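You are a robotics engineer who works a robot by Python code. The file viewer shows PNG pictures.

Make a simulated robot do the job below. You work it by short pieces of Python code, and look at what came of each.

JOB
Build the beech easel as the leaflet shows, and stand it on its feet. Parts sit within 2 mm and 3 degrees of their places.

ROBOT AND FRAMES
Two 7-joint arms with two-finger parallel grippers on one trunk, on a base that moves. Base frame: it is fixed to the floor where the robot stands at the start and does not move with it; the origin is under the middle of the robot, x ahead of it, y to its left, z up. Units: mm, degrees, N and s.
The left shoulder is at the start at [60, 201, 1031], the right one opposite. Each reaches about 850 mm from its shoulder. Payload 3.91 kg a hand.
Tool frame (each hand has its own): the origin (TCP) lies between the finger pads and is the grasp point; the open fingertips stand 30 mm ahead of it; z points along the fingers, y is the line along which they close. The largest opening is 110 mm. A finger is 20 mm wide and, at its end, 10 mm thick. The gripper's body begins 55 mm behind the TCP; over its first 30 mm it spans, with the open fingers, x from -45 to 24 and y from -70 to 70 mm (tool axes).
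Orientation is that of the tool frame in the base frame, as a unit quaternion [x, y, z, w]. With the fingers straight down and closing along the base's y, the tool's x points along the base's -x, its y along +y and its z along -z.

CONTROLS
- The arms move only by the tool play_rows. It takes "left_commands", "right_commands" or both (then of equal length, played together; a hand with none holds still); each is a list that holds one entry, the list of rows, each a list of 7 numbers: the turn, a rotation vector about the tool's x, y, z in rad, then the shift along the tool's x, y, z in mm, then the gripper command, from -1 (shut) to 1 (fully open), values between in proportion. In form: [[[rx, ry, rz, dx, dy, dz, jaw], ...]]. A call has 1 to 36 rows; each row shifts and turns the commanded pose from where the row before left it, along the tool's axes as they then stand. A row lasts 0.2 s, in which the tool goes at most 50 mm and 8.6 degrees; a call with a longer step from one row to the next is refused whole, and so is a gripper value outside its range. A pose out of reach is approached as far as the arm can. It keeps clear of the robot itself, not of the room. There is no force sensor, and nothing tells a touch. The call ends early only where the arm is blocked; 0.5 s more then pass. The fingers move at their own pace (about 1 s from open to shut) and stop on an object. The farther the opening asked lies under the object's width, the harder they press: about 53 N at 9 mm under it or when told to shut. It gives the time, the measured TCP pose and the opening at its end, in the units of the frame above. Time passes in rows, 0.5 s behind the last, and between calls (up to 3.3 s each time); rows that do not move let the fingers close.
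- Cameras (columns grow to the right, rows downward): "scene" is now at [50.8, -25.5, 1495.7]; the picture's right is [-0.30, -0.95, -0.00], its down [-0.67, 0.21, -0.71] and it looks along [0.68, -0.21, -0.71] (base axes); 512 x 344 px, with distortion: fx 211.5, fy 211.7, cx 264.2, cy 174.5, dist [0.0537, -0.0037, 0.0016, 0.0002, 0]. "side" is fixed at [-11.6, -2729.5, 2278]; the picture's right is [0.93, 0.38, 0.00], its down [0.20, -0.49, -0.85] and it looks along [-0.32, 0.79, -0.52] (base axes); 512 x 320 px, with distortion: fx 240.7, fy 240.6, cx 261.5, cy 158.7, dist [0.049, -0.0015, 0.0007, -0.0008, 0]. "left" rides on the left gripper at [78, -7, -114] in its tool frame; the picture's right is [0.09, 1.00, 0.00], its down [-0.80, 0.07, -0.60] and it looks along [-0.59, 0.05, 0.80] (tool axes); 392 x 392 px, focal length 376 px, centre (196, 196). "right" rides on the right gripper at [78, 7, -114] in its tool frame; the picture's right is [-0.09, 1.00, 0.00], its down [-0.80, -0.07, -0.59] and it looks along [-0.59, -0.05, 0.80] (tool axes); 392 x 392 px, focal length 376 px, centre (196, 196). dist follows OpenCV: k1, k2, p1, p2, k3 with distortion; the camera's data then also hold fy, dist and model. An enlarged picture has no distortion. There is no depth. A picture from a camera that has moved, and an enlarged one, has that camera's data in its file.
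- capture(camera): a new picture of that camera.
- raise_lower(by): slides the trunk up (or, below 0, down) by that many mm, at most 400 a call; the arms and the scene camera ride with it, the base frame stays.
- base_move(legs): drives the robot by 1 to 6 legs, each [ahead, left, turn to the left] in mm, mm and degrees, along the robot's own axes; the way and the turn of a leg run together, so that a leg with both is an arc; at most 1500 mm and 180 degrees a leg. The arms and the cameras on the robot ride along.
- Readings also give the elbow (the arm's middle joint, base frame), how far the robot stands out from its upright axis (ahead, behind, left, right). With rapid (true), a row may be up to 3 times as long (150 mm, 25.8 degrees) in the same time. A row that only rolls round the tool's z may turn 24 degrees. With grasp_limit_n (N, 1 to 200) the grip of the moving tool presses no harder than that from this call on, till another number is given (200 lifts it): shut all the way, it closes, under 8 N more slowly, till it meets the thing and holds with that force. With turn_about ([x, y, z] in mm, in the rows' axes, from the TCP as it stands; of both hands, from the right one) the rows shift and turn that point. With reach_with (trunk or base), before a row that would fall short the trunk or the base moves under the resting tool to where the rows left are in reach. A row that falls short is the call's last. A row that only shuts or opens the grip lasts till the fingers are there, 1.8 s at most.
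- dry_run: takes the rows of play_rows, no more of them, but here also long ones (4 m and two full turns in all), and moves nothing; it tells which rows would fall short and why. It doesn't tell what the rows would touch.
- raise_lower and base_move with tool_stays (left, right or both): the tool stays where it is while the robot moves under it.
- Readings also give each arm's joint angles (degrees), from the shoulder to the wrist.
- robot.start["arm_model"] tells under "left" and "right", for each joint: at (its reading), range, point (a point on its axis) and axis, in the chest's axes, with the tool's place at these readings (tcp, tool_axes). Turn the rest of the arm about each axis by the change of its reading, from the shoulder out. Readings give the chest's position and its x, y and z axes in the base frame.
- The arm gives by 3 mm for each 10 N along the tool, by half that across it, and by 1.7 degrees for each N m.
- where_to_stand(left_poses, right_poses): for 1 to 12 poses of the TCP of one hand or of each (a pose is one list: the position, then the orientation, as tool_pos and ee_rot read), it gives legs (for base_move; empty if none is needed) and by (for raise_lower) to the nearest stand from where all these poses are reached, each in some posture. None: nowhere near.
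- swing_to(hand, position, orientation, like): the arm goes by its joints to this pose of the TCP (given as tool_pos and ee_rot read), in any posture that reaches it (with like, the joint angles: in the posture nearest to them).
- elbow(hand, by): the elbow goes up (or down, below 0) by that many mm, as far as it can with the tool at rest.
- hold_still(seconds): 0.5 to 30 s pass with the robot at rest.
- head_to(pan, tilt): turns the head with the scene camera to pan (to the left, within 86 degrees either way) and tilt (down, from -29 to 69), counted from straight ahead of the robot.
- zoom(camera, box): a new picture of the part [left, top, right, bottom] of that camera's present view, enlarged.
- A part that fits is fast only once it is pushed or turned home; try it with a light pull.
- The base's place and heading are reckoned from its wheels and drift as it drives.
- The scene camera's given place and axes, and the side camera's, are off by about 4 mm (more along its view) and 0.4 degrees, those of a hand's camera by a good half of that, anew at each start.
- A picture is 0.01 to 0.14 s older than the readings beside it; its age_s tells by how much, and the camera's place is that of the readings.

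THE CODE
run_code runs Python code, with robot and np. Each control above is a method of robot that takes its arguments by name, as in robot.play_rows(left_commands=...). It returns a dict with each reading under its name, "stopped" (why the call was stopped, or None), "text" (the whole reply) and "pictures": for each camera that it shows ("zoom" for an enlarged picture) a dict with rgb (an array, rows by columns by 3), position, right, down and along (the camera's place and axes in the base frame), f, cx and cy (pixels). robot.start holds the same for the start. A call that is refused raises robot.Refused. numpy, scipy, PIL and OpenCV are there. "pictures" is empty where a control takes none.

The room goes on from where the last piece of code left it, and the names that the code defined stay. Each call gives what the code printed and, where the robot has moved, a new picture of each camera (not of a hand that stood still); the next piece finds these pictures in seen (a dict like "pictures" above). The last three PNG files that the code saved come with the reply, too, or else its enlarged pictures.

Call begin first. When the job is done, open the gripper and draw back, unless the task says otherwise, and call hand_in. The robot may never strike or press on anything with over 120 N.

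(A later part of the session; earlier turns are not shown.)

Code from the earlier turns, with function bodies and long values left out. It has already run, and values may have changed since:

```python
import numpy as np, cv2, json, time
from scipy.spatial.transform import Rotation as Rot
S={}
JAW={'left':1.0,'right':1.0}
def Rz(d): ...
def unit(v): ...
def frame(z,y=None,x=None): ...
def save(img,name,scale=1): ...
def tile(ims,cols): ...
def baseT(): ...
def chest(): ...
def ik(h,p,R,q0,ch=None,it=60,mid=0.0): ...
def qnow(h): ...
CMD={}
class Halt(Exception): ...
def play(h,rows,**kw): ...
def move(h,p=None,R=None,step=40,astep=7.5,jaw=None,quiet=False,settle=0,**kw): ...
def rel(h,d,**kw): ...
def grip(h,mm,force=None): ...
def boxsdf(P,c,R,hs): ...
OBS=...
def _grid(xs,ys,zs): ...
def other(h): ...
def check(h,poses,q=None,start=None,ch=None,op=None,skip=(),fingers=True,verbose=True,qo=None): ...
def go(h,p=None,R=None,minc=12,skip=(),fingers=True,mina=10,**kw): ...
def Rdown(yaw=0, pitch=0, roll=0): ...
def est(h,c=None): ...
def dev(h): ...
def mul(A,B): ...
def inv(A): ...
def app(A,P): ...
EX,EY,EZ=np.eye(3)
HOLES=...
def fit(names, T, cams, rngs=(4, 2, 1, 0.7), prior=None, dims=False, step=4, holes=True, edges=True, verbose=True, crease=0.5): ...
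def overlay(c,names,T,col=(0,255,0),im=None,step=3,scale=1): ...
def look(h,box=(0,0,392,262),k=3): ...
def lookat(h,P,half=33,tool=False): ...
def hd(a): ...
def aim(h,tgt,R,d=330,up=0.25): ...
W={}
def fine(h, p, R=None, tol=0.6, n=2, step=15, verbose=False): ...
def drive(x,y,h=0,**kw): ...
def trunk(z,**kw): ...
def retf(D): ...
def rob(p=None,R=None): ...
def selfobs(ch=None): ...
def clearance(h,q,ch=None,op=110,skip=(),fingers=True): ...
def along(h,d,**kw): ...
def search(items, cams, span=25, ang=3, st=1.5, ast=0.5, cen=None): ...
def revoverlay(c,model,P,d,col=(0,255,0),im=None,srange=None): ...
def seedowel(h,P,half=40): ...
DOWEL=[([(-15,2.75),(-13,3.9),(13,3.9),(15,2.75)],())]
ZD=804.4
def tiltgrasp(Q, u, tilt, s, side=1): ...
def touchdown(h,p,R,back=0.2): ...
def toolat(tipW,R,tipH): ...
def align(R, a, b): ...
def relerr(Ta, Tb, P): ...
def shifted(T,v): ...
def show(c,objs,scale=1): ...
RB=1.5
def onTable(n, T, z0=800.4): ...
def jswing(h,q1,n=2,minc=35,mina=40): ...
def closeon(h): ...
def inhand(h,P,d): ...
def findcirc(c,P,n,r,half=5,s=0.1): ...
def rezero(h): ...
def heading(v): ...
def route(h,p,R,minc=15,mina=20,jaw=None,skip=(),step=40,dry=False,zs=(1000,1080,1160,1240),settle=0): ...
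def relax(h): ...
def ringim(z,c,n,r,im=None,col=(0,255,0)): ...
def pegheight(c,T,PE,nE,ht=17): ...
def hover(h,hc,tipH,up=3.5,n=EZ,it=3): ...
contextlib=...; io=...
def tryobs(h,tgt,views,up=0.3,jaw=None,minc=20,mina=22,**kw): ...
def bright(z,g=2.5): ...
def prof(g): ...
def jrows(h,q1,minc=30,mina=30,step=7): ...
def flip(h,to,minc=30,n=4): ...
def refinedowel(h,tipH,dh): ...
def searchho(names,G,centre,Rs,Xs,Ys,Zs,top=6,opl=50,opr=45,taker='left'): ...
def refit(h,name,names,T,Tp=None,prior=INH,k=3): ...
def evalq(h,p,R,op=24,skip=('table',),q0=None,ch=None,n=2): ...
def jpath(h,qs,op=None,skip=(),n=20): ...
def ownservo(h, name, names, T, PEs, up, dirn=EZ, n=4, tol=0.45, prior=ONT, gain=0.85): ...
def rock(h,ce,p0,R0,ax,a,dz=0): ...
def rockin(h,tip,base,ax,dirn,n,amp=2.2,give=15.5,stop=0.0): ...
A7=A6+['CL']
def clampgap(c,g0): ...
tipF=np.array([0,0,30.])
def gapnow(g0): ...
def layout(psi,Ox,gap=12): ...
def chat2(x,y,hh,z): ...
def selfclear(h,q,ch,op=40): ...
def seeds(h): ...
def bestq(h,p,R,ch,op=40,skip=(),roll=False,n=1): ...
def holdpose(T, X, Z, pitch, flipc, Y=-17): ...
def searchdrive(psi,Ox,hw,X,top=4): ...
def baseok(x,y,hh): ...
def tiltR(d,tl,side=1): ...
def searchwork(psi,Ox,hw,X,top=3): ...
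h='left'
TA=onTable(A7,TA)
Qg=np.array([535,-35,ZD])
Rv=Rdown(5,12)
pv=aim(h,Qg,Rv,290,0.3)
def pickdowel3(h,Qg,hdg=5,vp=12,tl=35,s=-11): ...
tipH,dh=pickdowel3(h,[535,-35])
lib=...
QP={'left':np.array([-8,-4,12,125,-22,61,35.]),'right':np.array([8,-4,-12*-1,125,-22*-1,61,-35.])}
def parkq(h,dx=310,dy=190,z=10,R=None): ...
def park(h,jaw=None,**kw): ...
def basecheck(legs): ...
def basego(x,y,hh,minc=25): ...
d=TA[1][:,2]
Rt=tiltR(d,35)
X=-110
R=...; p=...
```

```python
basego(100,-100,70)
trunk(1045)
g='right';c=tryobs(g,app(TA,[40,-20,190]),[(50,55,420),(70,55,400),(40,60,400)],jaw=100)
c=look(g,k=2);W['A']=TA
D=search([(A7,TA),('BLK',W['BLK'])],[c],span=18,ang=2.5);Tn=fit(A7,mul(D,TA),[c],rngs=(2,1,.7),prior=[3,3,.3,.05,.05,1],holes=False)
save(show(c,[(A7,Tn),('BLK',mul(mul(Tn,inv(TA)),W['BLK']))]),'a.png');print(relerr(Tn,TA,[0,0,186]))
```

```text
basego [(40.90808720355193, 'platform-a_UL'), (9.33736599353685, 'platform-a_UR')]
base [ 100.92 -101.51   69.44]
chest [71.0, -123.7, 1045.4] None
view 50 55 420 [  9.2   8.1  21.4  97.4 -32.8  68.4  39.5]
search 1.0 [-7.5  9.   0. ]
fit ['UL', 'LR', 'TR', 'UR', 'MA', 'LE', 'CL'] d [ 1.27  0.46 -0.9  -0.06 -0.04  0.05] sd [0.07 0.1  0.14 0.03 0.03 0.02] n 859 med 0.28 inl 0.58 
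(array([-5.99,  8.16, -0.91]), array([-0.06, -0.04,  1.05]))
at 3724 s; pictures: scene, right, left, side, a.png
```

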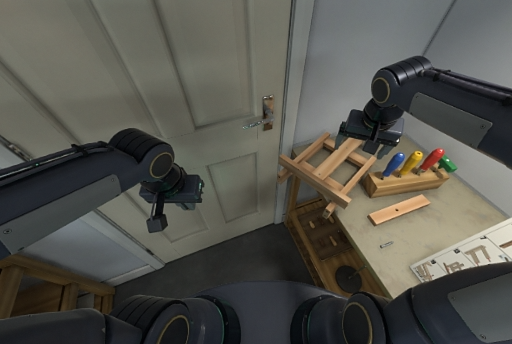

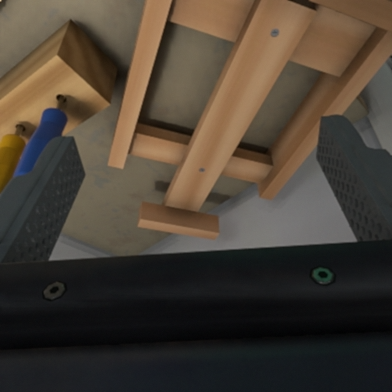

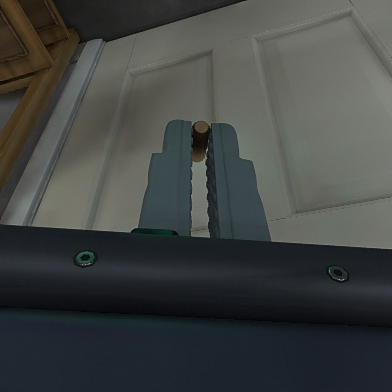

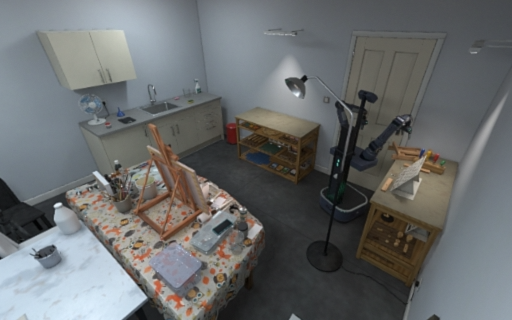

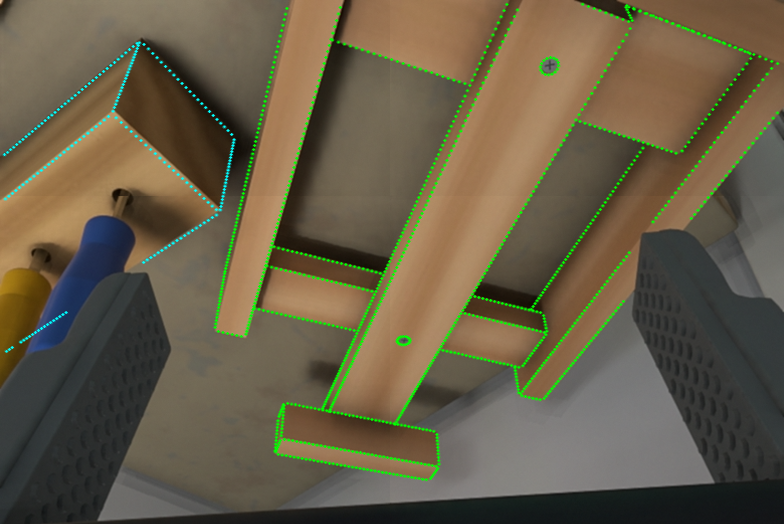

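```python
lib=r'''
def applyreloc(Tn,T0,PE=(0,0,150)):
    D=mul(T0,inv(Tn));a=np.degrees(np.arctan2(D[1][1,0],D[1][0,0]));ce=app(Tn,PE);t=app(D,ce)-Rz(a)@ce;t[2]=0
    D=(t,Rz(a));retf(D);print('reloc: turn %.2f'%a,'shift',app(D,ce)-ce,'base',baseT());return D
def relocA(h,names,c=None,span=18,ang=2.5,png='c.png'):
    c=look(h,k=2) if c is None else c;T=W['A']
    with contextlib.redirect_stdout(io.StringIO()): D=search([(names,T),('BLK',W['BLK'])],[c],span=span,ang=ang)
    Tn=fit(names,mul(D,T),[c],rngs=(2,1,.7),prior=[3,3,.3,.05,.05,1],holes=False)
    save(show(c,[(names,Tn),('BLK',mul(mul(Tn,inv(T)),W['BLK']))]),png);return applyreloc(Tn,T)
'''
open('/workdir/lib63.py','w').write(lib);exec(lib)
applyreloc(Tn,TA)
d=TA[1][:,2];H=app(TA,[-110,-15,0]);print(HOLES['UL'])
for roll in (0,-25,25):
    Ri=Rot.from_rotvec(d*np.radians(roll)).as_matrix()@align(tiltR(d,35),dh,d);p=toolat(H-d*45+[0,0,40],Ri,tipH)[0]
    try:
        o=route(h,p,Ri,dry=True,minc=18,zs=(1000,1080));print(roll,o[1].round(),ik(h,toolat(H+d*8,Ri,tipH)[0],Ri,o[1])[0].round(),Ri[:,2])
    except Halt as e: print(roll,e)
```

```text
reloc: turn -1.05 shift [ 5.71 -7.57  0.  ] base [  98.19 -101.18   68.39]
[((-120, 0, 125), (-1, 0, 0), 5.35), ((-110, -28, 50), (0, -1, 0), 3.85)]
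0 [-14.  40.   7. 111. -56.   8.  24.] [-18.  51.   4. 100. -57.   7.  26.] [ 0.53  0.24 -0.82]
-25 [ 12.  47.  29. 102.  -3.  22. -29.] [  7.  58.  26.  91.  -5.  21. -28.] [ 0.67 -0.07 -0.74]
25 [ -25.   44.    7.  116. -116.   33.   80.] [ -25.   55.    7.  105. -117.   33.   79.] [ 0.38  0.55 -0.74]
at 3724 s; pictures: none, as the robot has not moved
```

```python
Ri=Rot.from_rotvec(d*np.radians(-25)).as_matrix()@align(tiltR(d,35),dh,d);p=toolat(H-d*50+[0,0,35],Ri,tipH)[0]
route(h,p,Ri,minc=18,zs=(1000,1080),settle=2);rezero(h);print(qnow(h))
c=look(h,k=3);save(overlay(c,A7,TA),'a.png')
z=lookat(h,app(TA,[-110,0,0]),70);save(z['rgb'],'b.png',2)
```

```text
[ 14.1  47.2  30.  103.6  -4.   20.5 -29.6]
at 3726 s; pictures: scene, left, side, a.png, b.png
```

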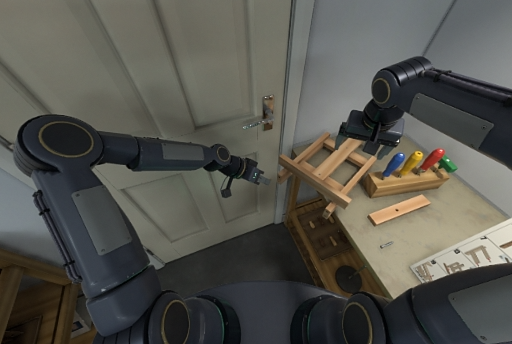

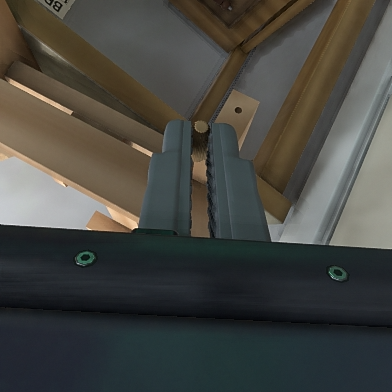

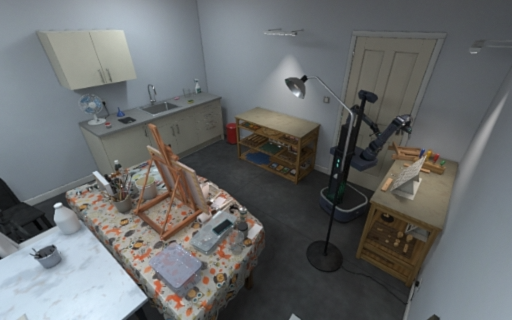

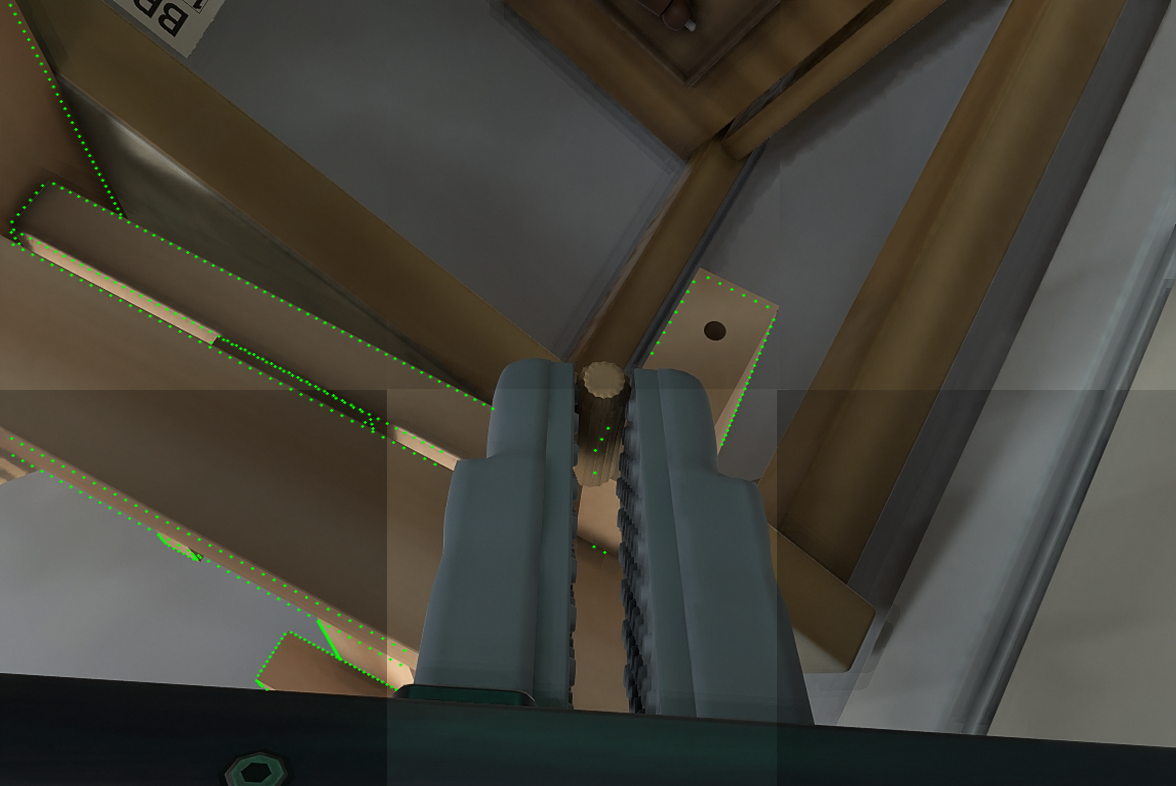

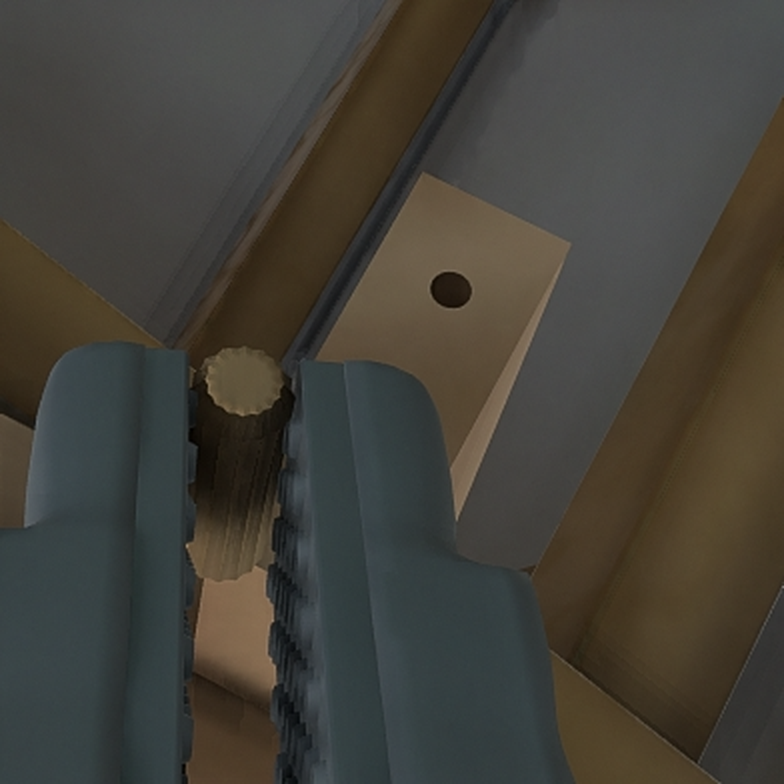

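```python
lib=r'''
def hold(h,names,X,Z=151,pitch=20,flipc=1,op=42,Y=-17,back=70):
    T=W['A'];p,R=holdpose(T,X,Z,pitch,flipc,Y);sk=('a_UL','a_UR')
    grip(h,op,force=200);route(h,p-R[:,2]*back,R,minc=15,mina=20,settle=2,zs=(1040,1100,1160));rezero(h)
    c=look(h,k=2);Tn=onTable(names,fit(names,T,[c],rngs=(3,1.5,.7),prior=[3,3,.3,.05,.05,.5],holes=False));save(overlay(c,names,Tn),'c.png')
    p,R=holdpose(Tn,X,Z,pitch,flipc,Y);fine(h,p-R[:,2]*48,R);along(h,48,step=12,quiet=True,settle=1);e0=dev(h)[0]
    w=grip(h,0,force=12);w=grip(h,0,force=200);play(h,[[0,0,0,0,0,0,-1]]*2);print('hold dev',e0,dev(h),qnow(h))
    if not 17.5<w<21.5: raise Halt('odd width')
    HOLDG[h]=mul(inv(est(h)),Tn);return Tn
def unhold(h,op=42,back=70):
    relax(h);grip(h,op);along(h,-back,step=15,quiet=True,settle=1);rezero(h)
try: HOLDG
except NameError: HOLDG={}
'''
open('/workdir/lib64.py','w').write(lib);exec(lib)
Tn=hold(g,A7,-110);print(relerr(Tn,TA,[-110,0,0]))
p=toolat(H-d*52+Ri[:,0]*-8+Ri[:,2]*-32,Ri,tipH)[0];go(h,p,Ri,quiet=True,settle=2);rezero(h)
z=lookat(h,app(TA,[-110,0,0]),70);save(z['rgb'],'b.png',2)
```

```text
right opening 42.4
fit ['UL', 'LR', 'TR', 'UR', 'MA', 'LE', 'CL'] d [-2.16  0.2  -0.74  0.01 -0.03  0.11] sd [0.07 0.12 0.15 0.05 0.05 0.06] n 147 med 0.09 inl 0.82 
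right opening 19.7
right opening 19.9
hold dev [-0.6  -0.11  0.2 ] (array([ 0.21, -0.05,  0.88]), array([-0.27, -0.33, -0.11])) [  4.8  66.5  27.4  63.  -72.2  64.5 -93. ]
(array([-2.17, -0.3 ,  0.  ]), array([0.  , 0.  , 0.11]))
at 3740 s; pictures: scene, right, left, side, c.png, b.png
```

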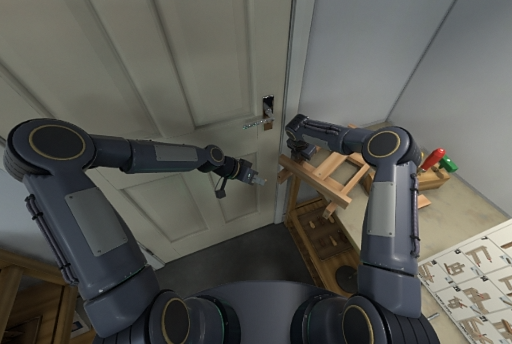

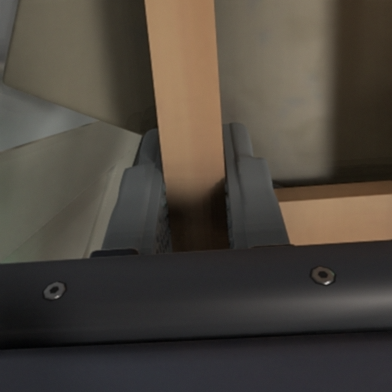

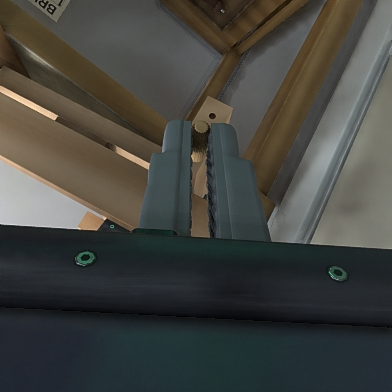

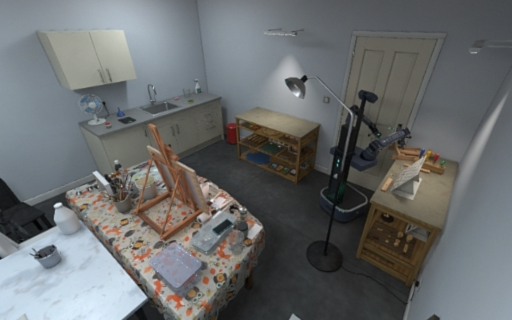

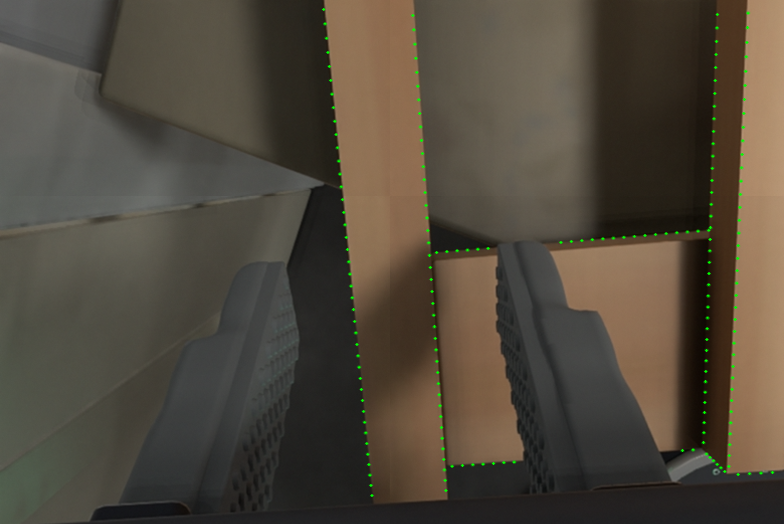

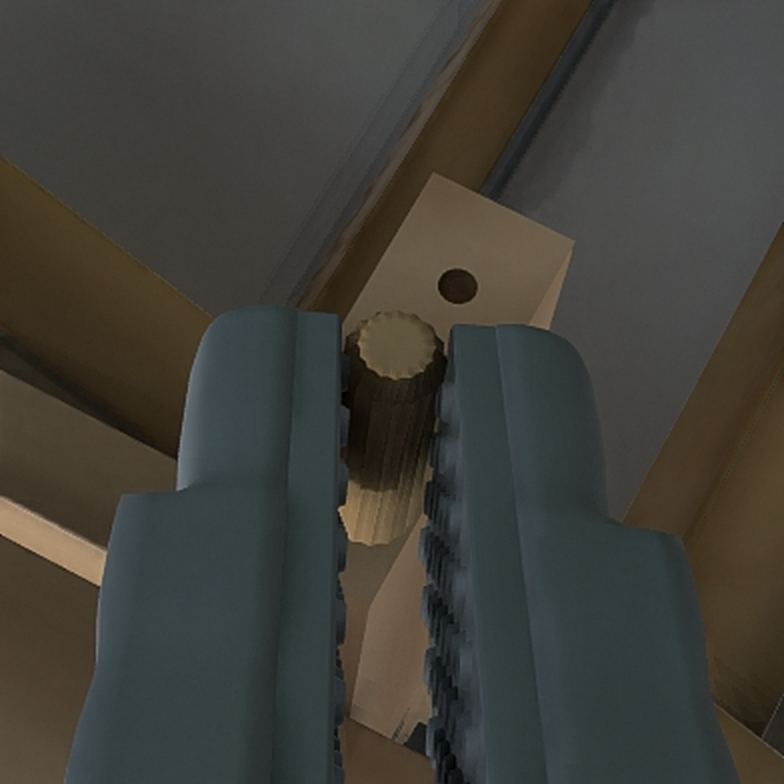

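```python
p=aim(h,H,Ri,200,0.31);print(app(inv(TA),app((p,Ri),tipH)))
go(h,p,Ri,quiet=True,settle=2,minc=10);rezero(h)
c=look(h,box=(100,0,300,130),k=5);Te=fit(A7,TA,[c],rngs=(3,1.5,.7,.5),prior=[3,3,1,.05,.05,.2],holes=False,step=2)
h1,r1,q1=findcirc(c,app(Te,[-110,-15,0]),-d,4.0,half=5);h2,r2,q2=findcirc(c,app(Te,[-110,15,0]),-d,2.5,half=5)
print(app(inv(Te),h1),r1,q1,app(inv(Te),h2),r2,q2,h1-H)
save(ringim(c,h2,-d,2.5,ringim(c,h1,-d,4,overlay(c,A7,Te))),'a.png')
```

```text
[-129.36  -50.87    4.53]
fit ['UL', 'LR', 'TR', 'UR', 'MA', 'LE', 'CL'] d [-3.37 -0.56  0.65  0.02  0.05  0.11] sd [0.24 0.24 0.19 0.04 0.04 0.05] n 200 med 0.04 inl 1.00 
[-110.32  -15.21    0.  ] 3.849038335064147 1.0 [-110.12   14.28   -0.  ] 2.3918734523442238 1.0 [-3.52 -0.77  1.1 ]
at 3741 s; pictures: scene, left, side, a.png
```

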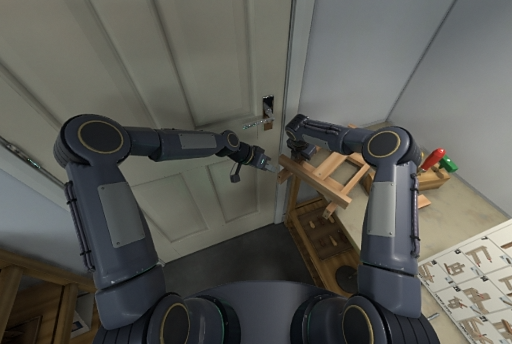

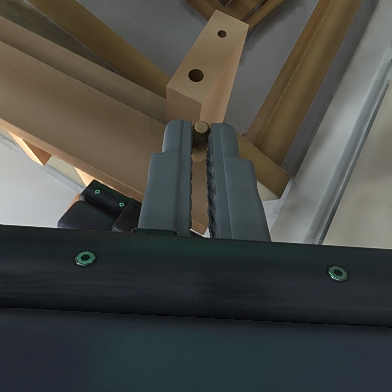

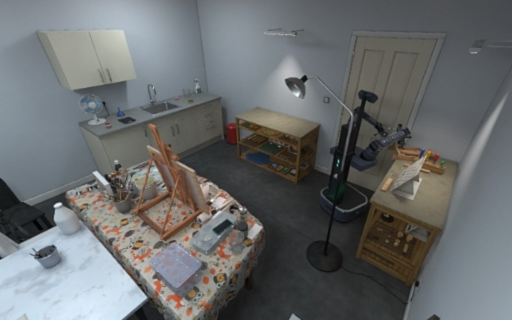

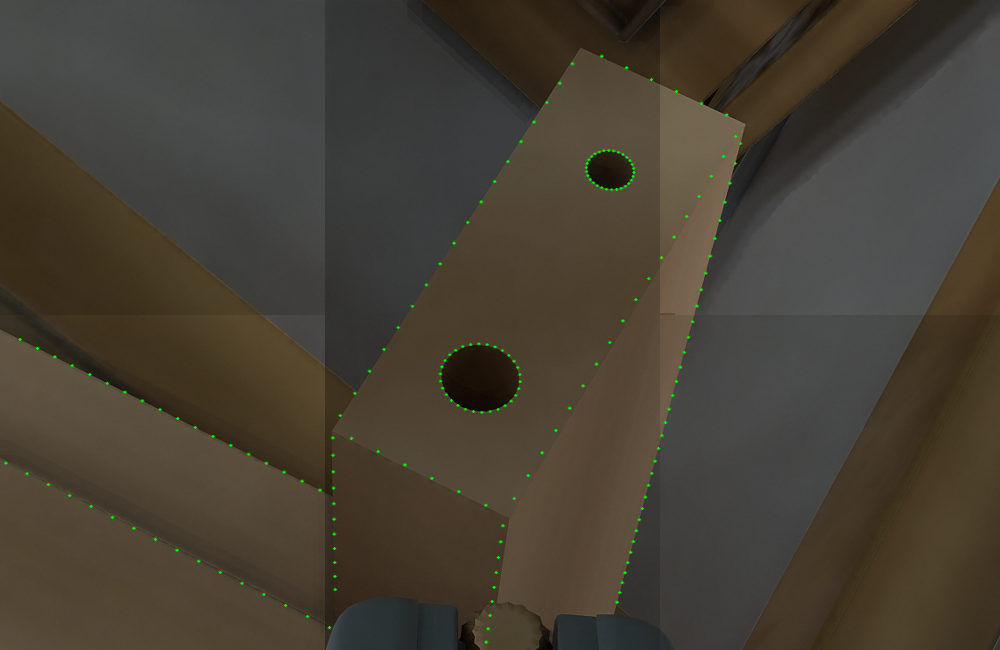

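```python
RB0=RB
for rb in (1.5,0.8,0.05):
    RB=rb
    Te=fit(A7,TA,[c],rngs=(3,1.5,.7,.5),prior=[3,3,1,.05,.05,.2],holes=False,step=2,crease=1)
    h1,r1,q1=findcirc(c,app(Te,[-110,-15,0]),-d,4.0,half=5);h2,r2,q2=findcirc(c,app(Te,[-110,15,0]),-d,2.5,half=5)
    print(rb,app(inv(Te),h1),'%.2f'%r1,app(inv(Te),h2),'%.2f'%r2,'spacing %.2f'%np.linalg.norm(h1-h2),(h1-H)@TA[1])
RB=RB0
z=lookat(h,app(Te,[-112,-26,0]),33);z2=lookat(h,app(Te,[-110,22,0]),33);save(tile([bright(z,1.8),bright(z2,1.8)],2),'a.png',1.5)
```

```text
fit ['UL', 'LR', 'TR', 'UR', 'MA', 'LE', 'CL'] d [-3.4  -0.63  0.65  0.02  0.06  0.09] sd [0.24 0.24 0.18 0.04 0.04 0.05] n 202 med 0.04 inl 0.95 
1.5 [-110.3   -15.18    0.  ] 3.85 [-110.1   14.3   -0. ] 2.39 spacing 29.48 [-0.77 -1.11 -3.54]
fit ['UL', 'LR', 'TR', 'UR', 'MA', 'LE', 'CL'] d [-2.34 -0.33  0.5  -0.03 -0.03  0.09] sd [0.23 0.22 0.18 0.04 0.03 0.05] n 205 med 0.04 inl 1.00 
0.8 [-110.17  -15.03    0.  ] 3.88 [-110.01   14.68    0.  ] 2.41 spacing 29.71 [-0.47 -0.38 -2.44]
fit ['UL', 'LR', 'TR', 'UR', 'MA', 'LE', 'CL'] d [-1.01  0.13  0.11 -0.08 -0.12  0.13] sd [0.27 0.24 0.22 0.04 0.04 0.05] n 205 med 0.05 inl 1.00 
0.05 [-110.08  -14.9     0.  ] 3.91 [-109.95   15.08   -0.  ] 2.43 spacing 29.99 [-0.1   0.53 -1.09]
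at 3741 s; pictures: a.png
```

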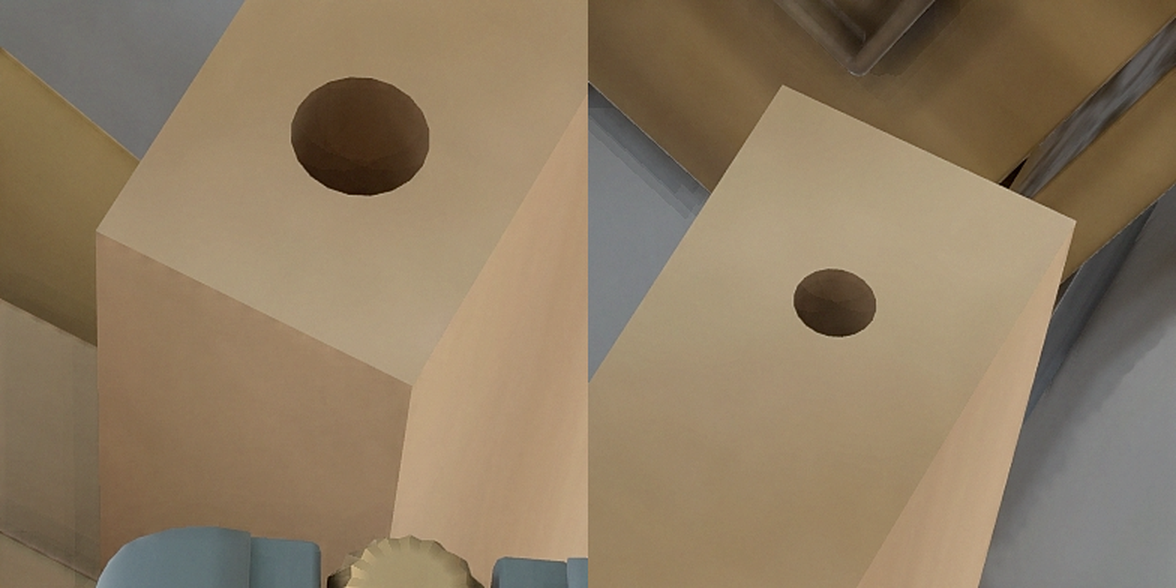

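```python
RB=0.05
for k,X in (('UL',-110),('UR',110)): HOLES[k]=[x for x in HOLES[k] if x[0][2]!=0]+[((X,-15,0),(0,0,-1),3.9),((X,15,0),(0,0,-1),2.43)]
Te=shifted(Te,h1-app(Te,[-110,-15,0]));PE=np.array([-110,-15,0.])
lib=r'''
def endalign(h,names,T,PE,tipH,gap,tol=0.4,n=5,extra=None,box=(80,0,320,200)):
    d=T[1][:,2]
    for i in range(n):
        c=look(h,box=box,k=4);c['occ']+=[(c['tool'],np.array([-22,-6,15.]),np.array([18,6,50.]))]+(extra(c) if extra else [])
        T=fit(names,T,[c],rngs=(2,1,.7,.5),prior=[1.5,1.5,1.5,.05,.05,.1],holes=True,step=2,crease=1,verbose=False)
        e=app(inv(T),app(c['tool'],tipH))-PE+[0,0,gap];print('  err',e)
        if np.abs(e[:2]).max()<tol and abs(e[2])<1.5: break
        rel(h,-T[1]@e*0.8,quiet=True,settle=3,step=4)
    return T,c
'''
open('/workdir/lib65.py','w').write(lib);exec(lib)
rel(h,-d*22,quiet=True,step=15)
go(h,toolat(h1-d*16,Ri,tipH)[0],Ri,quiet=True,step=15,minc=8,settle=2);rezero(h)
hover(h,h1,tipH,up=4,n=-d)
Te2,c=endalign(h,A7,Te,PE,tipH,3.5);save(overlay(c,A7,Te2),'a.png');print(relerr(Te2,Te,PE)[0]@TA[1])
```

```text
hover err [-3.35 -1.99  0.06]
  err [ 0.26 -1.14 -0.51]
  err [ 0.26 -0.41 -0.58]
  err [ 0.22 -0.48 -0.64]
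  err [-0.38  0.2  -0.01]
[0.22 1.28 0.69]
at 3747 s; pictures: scene, left, side, a.png
```

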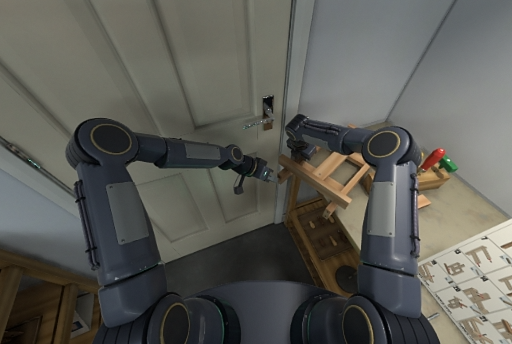

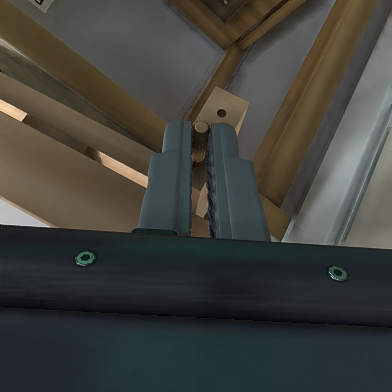

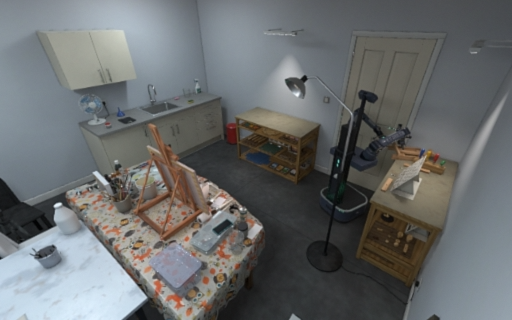

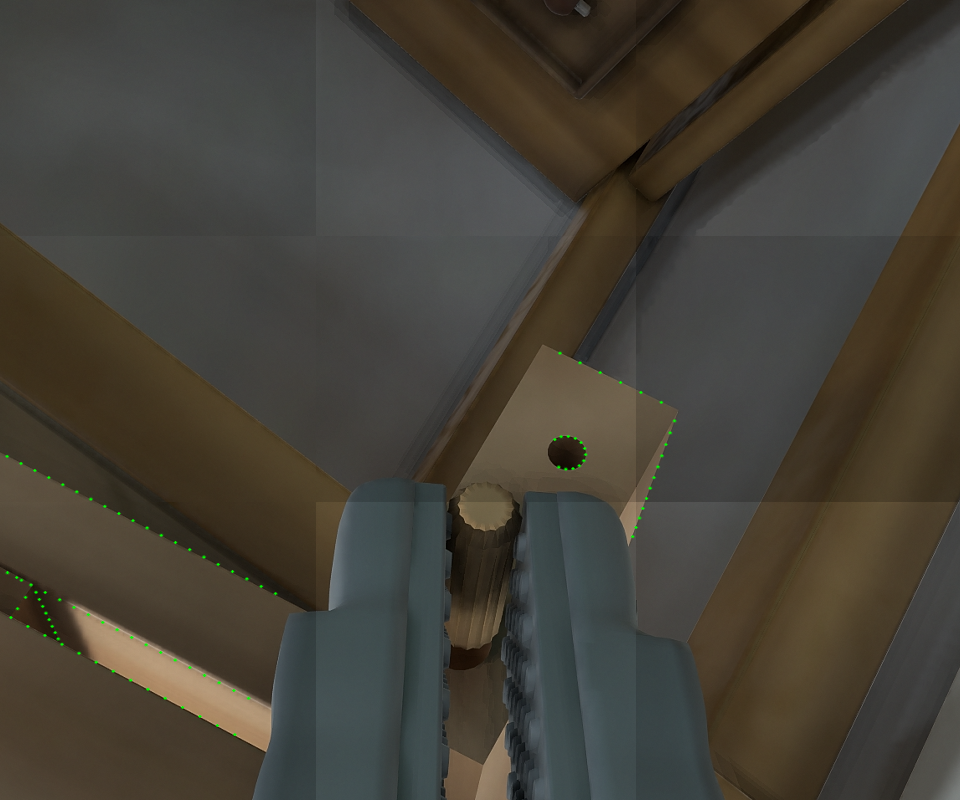

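```python
lib=r'''
def push2(h,d,maxrel,maxgive,step=1.5,tip=np.zeros(3),comp=0.5,maxn=40):
    # push along d while the other hand holds; the holder is commanded back by a share so that the work stays put
    o=other(h);d=unit(d);p0=app(est(h),tip);o0=est(o)[0];t=0;to=0;out=[]
    for i in range(maxn):
        play(h,[[0,0,0,*map(float,CMD[h][1].T@d*step),JAW[h]],[0,0,0,0,0,0,JAW[h]]]);t+=step
        v=app(est(h),tip)-p0;a=v@d;g=t-a;b=(est(o)[0]-o0)@d;out.append('%.1f/%.1f/%.1f/%.1f'%(a-b,g,b,np.linalg.norm(v-a*d)))
        if a-b>=maxrel or g>=maxgive: break
    print('rel/give/holder/side:',' '.join(out));return a-b,g
def unload(h,d,keep=0.5):
    for i in range(2):
        g=-dev(h)[0]@d;b=max(0,dev(other(h))[0]@d)
        if g>keep+0.7: rel(h,-d*(g+b*0.8-keep),step=4,quiet=True,settle=2)
    print('unloaded',dev(h)[0],dev(other(h))[0])
'''
open('/workdir/lib66.py','w').write(lib);exec(lib)
rezero(h);rezero(g)
a,g_=push2(h,d,3.5+8,6.5,tip=tipH)
print(dev(h),dev(g),S['left_opening'])
z=lookat(h,app(TA,PE),60);save(bright(z,1.6)['rgb'],'a.png',1.5)
```

```text
rel/give/holder/side: 1.0/0.2/0.2/0.3 2.0/0.7/0.3/0.4 4.1/0.5/-0.1/0.9 4.9/1.0/0.1/0.9 4.6/2.3/0.6/0.9 5.2/3.3/0.4/1.0 7.3/2.8/0.4/1.0 7.4/3.9/0.7/1.5 8.1/4.8/0.6/1.9 9.9/4.3/0.8/1.9 10.2/5.0/1.3/1.2 11.3/4.9/1.8/0.9 12.2/5.2/2.0/1.6
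(array([-3.88, -3.07,  0.41]), array([-0.35,  0.27, -0.32])) (array([ 2.23, -0.3 ,  1.04]), array([-0.29, -0.35, -0.32])) 6.8
at 3755 s; pictures: scene, left, side, a.png
```

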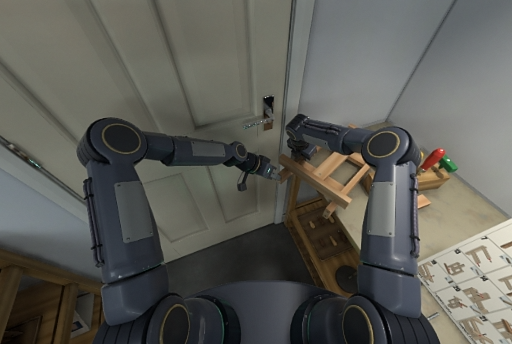

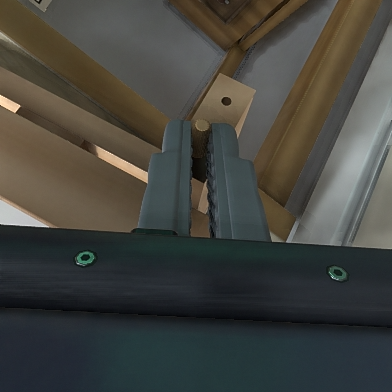

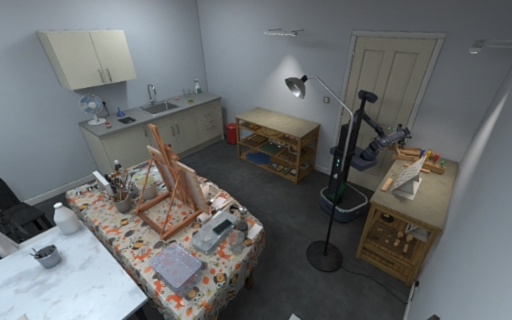

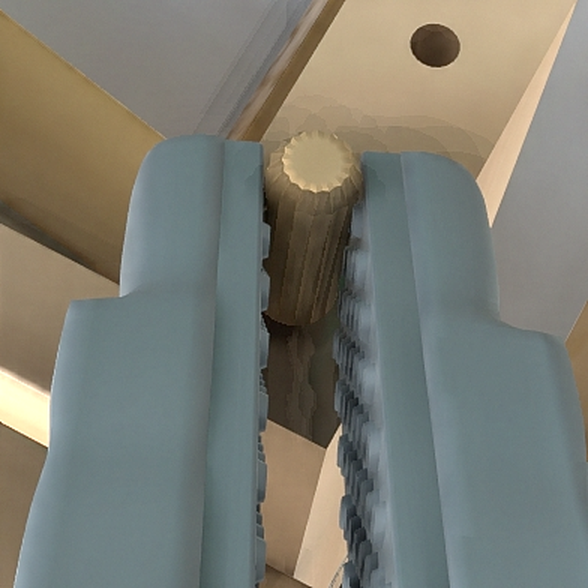

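```python
unload(h,d);grip(h,20);rel(h,-Ri[:,2]*14-d*4,step=7,quiet=True)
lib=r'''
def pegend(h,names,T,X,box=(90,0,310,140)):
    c=look(h,box=box,k=5);PE=np.array([X,-15,0.]);d=T[1][:,2]
    c['occ']+=[(T,np.array([X-4.5,-19.5,-25]),np.array([X+4.5,-10.5,-0.5]))];oc=c['occ']
    Te=fit(names,T,[c],rngs=(3,1.5,.7,.5),prior=[3,3,1.5,.05,.05,.2],holes=True,step=2,crease=1,verbose=False);c['occ']=oc[:-1]
    ht,an,im=pegheight(c,Te,PE,[0,0,-1]);print('peg stands %.1f tilt %.1f'%(ht,an),'frame moved',relerr(Te,T,PE)[0]@T[1]);return ht,Te,im
'''
open('/workdir/lib67.py','w').write(lib);exec(lib)
go(h,aim(h,app(TA,[-110,-15,-8]),Ri,205,0.31),Ri,quiet=True,settle=2,minc=8,jaw=70,step=20);rezero(h)
ht,Te3,im=pegend(h,A7,Te,-110);save(im,'a.png')
OBS['peg']=(app(Te3,[-110,-15,-11]),TA[1],np.array([4,4,11.]))
Rp=frame(d,x=-EZ);pp=app(Te3,[-110,-15,-ht-30-45])
print(qnow(h));check(h,[(CMD[h][0]-d*60,CMD[h][1]),(pp,Rp),(pp+d*55,Rp)],op=0,skip=('peg',));
```

```text
unloaded [ 0.63 -1.03 -0.38] [ 1.23 -1.34 -0.27]
left opening 19.8
peg stands 23.8 tilt 0.1 frame moved [0.96 0.99 0.44]
[  9.6  51.4  28.1  92.3  -4.2  26.7 -28. ]
chk [244. 378. 906.] ikerr 0.0 clear 29 handle:14 arm 117 [ 18.  46.  31. 103.  -4.  24. -32.]
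chk [262. 351. 842.] ikerr 0.1 clear 64 handle:13 arm 151 [ 51.  93.  45. 116. -56. -39. -60.]
chk [312. 374. 842.] ikerr 0.0 clear 14 a_UL:f arm 105 [ 42.  95.  48. 108. -52. -38. -60.]
at 3758 s; pictures: scene, left, side, a.png
```

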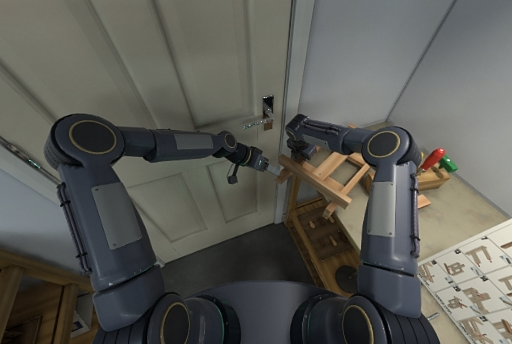

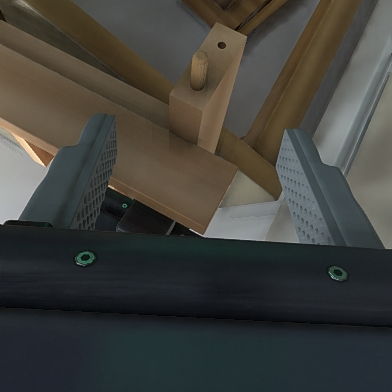

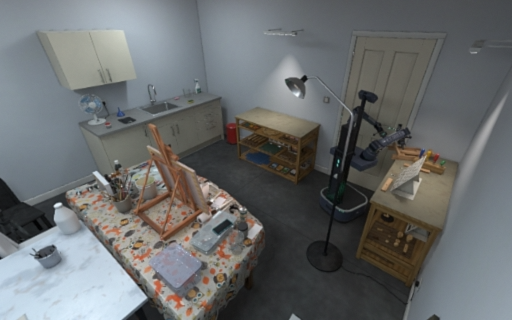

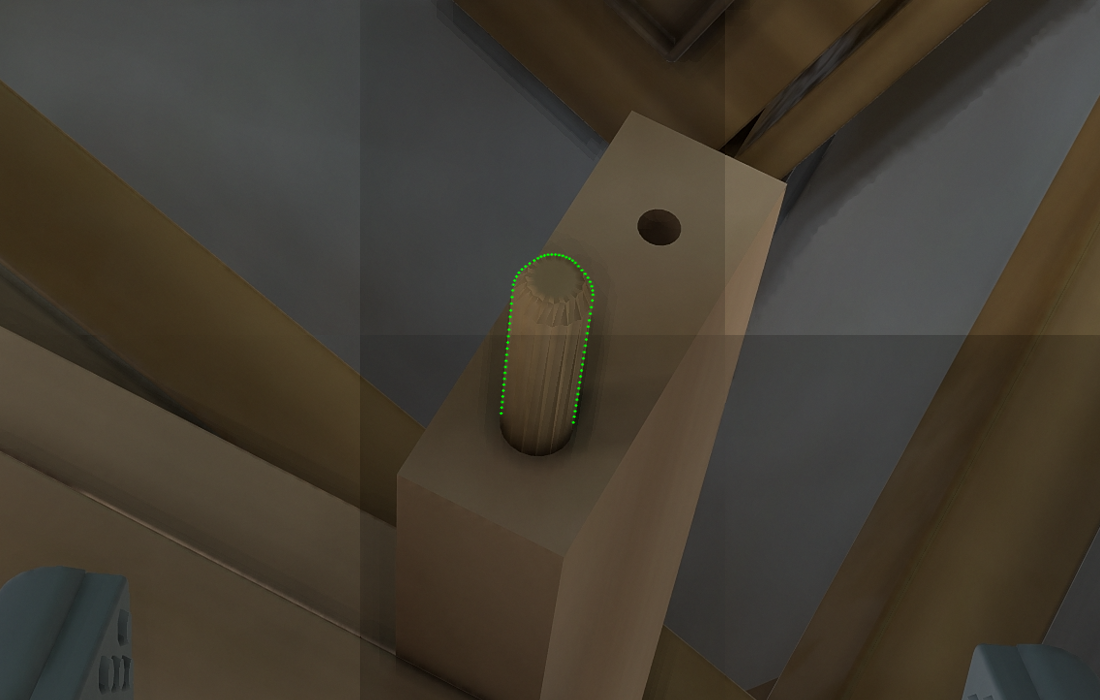

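```python
go(h,CMD[h][0]-d*60+[0,0,-10],quiet=True,jaw=0,minc=15)
qp,e=ik(h,pp,Rp,[28,86,29,108,-52,-55,-40]);print(qp,e);jpath(h,[qp])
jrows(h,qp,minc=20,mina=25);play(h,[[0,0,0,0,0,0,JAW[h]]]*2);print(dev(h),qnow(h));move(h,pp,Rp,quiet=True,settle=2);rezero(h);print(qnow(h),dev(g))
c=look(h,k=2);save(overlay(c,A7,Te3),'a.png')
```

```text
[ 33.21  79.58  27.69 116.67 -55.5  -58.54 -42.26] 0.04343934474625583
  leg to [ 33.  80.  28. 117. -55. -59. -42.] clear 37 peg:f arm 149 elbow [-147.  360. 1039.]
jrows (37.41247788910204, 'peg:f') 149
[ 47.1  88.8  40.9 116.7 -57.2 -43.4 -54.7] [-206.  329.  966.]
(array([-0.54,  1.59, -0.55]), array([-0.23,  0.09,  0.  ])) [ 47.1  88.8  40.9 116.6 -57.2 -43.3 -54.6]
[ 47.1  88.8  40.9 116.6 -57.2 -43.3 -54.6] (array([ 1.01, -0.21, -0.3 ]), array([-0.3 , -0.28, -0.1 ]))
at 3763 s; pictures: scene, left, side, a.png
```

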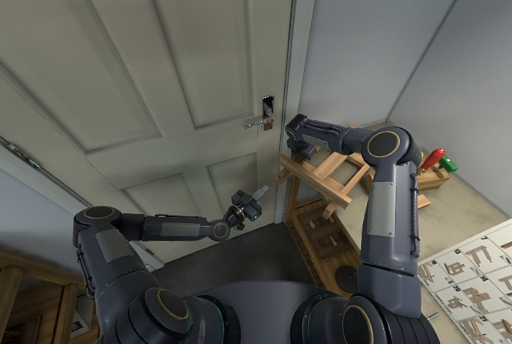

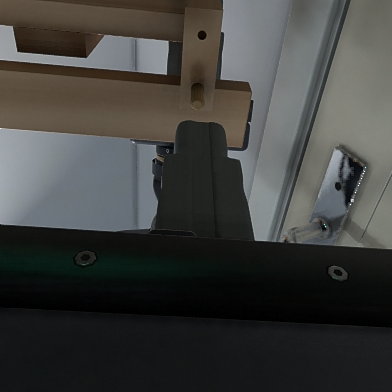

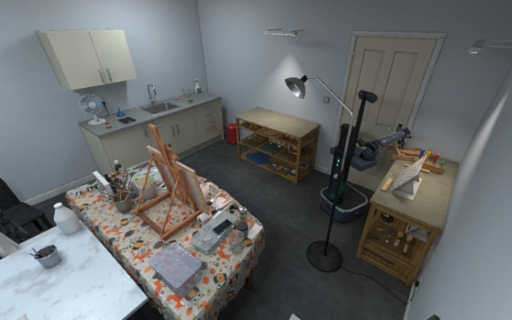

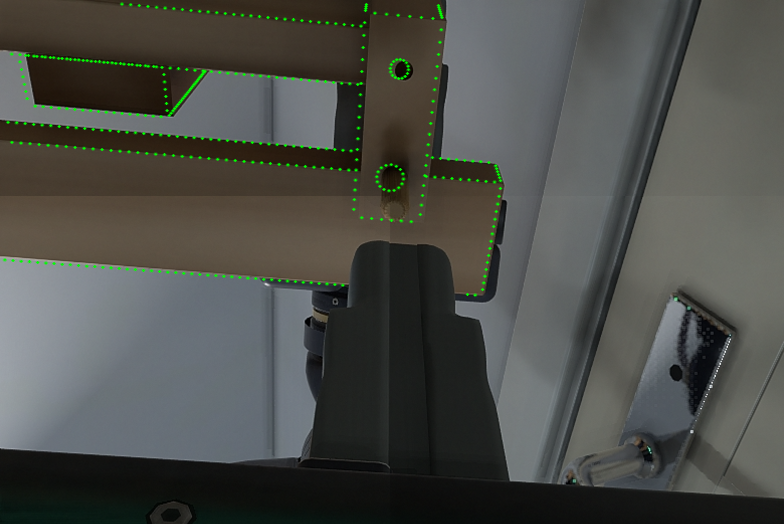

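```python
def endfit(h,names,T,box=(0,0,320,170),k=3,prior=[2,2,2,.1,.1,.2],extra=None):
    c=look(h,box=box,k=k);c['occ']+=(extra(c) if extra else [])
    T=fit(names,T,[c],rngs=(3,1.5,.7,.5),prior=prior,holes=True,step=2,crease=1,verbose=False);return T,c
HOLES['UL']=[x for x in HOLES['UL'] if x[0]!=(-110,-15,0)]
Tp,c=endfit(h,A7,Te3);print(relerr(Tp,Te3,PE)[0]@TA[1])
fine(h,app(Tp,[-110,-15,-ht-30-6]),Rp);Tp,c=endfit(h,A7,Tp);print('tip',app(inv(Tp),app(c['tool'],tipF)))
rezero(h);rezero(g)
a,g_=push2(h,d,9,2.6,step=1.2,tip=tipF);Tp,c=endfit(h,A7,Tp);print('tip at touch',app(inv(Tp),app(c['tool'],tipF)))
a,g_=push2(h,d,7,12,step=2,tip=tipF);Tp,c=endfit(h,A7,shifted(Tp,d*2));print('tip',app(inv(Tp),app(c['tool'],tipF)),dev(h),dev(g))
save(overlay(c,A7,Tp),'a.png')
```

```text
[-1.29 -0.74  1.39]
tip [-110.59  -14.07  -30.07]
rel/give/holder/side: 0.3/1.0/-0.1/0.5 1.5/0.9/-0.1/0.3 3.1/0.6/-0.0/0.3 3.9/0.5/0.5/0.5 4.1/1.6/0.3/0.4 4.3/2.6/0.2/0.5
tip at touch [-110.25  -14.19  -25.33]
rel/give/holder/side: 1.1/1.3/-0.4/1.4 0.5/2.3/1.2/2.7 1.7/2.9/1.4/2.5 2.2/3.4/2.5/3.1 3.1/3.8/3.1/2.0 3.5/4.6/3.8/2.7 4.8/4.2/5.1/2.4 5.1/5.9/5.1/2.8 6.3/5.7/6.0/2.7 7.0/6.5/6.6/1.8 8.0/7.3/6.8/2.4
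tip [-110.43  -14.58  -17.65] (array([-9.65, -2.61,  0.08]), array([ 0.08, -0.12,  0.18])) (array([6.79, 2.33, 0.77]), array([-0.32, -0.39, -0.93]))
at 3775 s; pictures: scene, right, left, side, a.png
```

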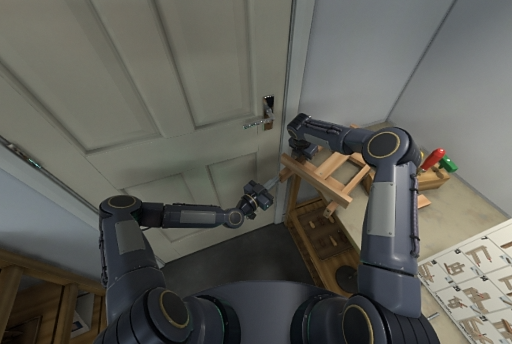

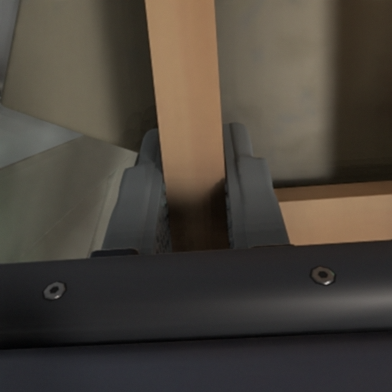

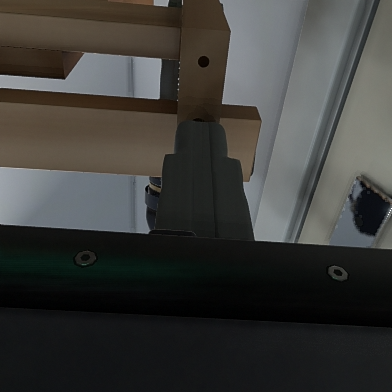

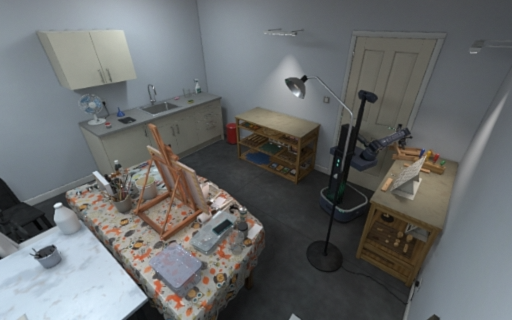

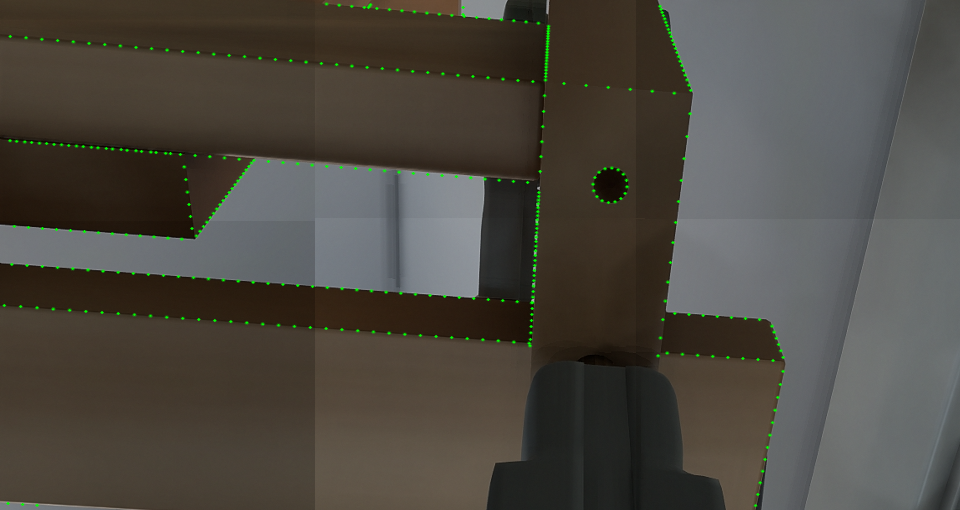

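```python
for k in range(4):
    left=-app(inv(Tp),app(c['tool'],tipF))[2]-13.4
    if left<0.45 or -dev(h)[0]@d>16.5: break
    a,g_=push2(h,d,left*0.75,16.5+dev(h)[0]@d,step=1.5,tip=tipF,maxn=int(np.ceil(left*1.6)));Tp,c=endfit(h,A7,Tp);print('tip',app(inv(Tp),app(c['tool'],tipF)),dev(h)[0]@d,dev(g)[0]@d)
unload(h,d);rel(h,-d*45,step=10,quiet=True,settle=2,jaw=70);rezero(h);print(dev(g))
go(h,aim(h,app(TA,[-110,-15,-6]),Rp,175,0.2),Rp,quiet=True,settle=2,minc=6);rezero(h)
ht,Te3,im=pegend(h,A7,shifted(Te3,(Tp[0]-Te3[0])-d*((Tp[0]-Te3[0])@d)+d*2),-110,box=(90,0,310,170));save(im,'a.png')
```

```text
rel/give/holder/side: -0.1/0.2/1.4/0.8 1.2/0.6/1.2/0.1 0.7/0.7/3.0/0.5 1.5/0.9/3.5/0.8 2.1/1.8/3.5/0.8 2.6/2.1/4.3/0.5 3.5/2.1/4.9/0.9
tip [-110.19  -14.33  -14.38] -11.973556380339677 12.010474794670552
rel/give/holder/side: 0.2/1.0/0.4/0.9 1.2/1.3/0.5/0.7
tip [-110.18  -14.31  -13.74] -13.275341461034092 12.535337000984331
unloaded [ 0.67 -0.56  1.28] [1.42 0.36 0.98]
(array([1.28, 0.33, 1.05]), array([-0.16, -0.75,  0.59]))
peg stands 12.9 tilt 0.2 frame moved [ 2.42 -0.66 -0.24]
at 3784 s; pictures: scene, right, left, side, a.png
```

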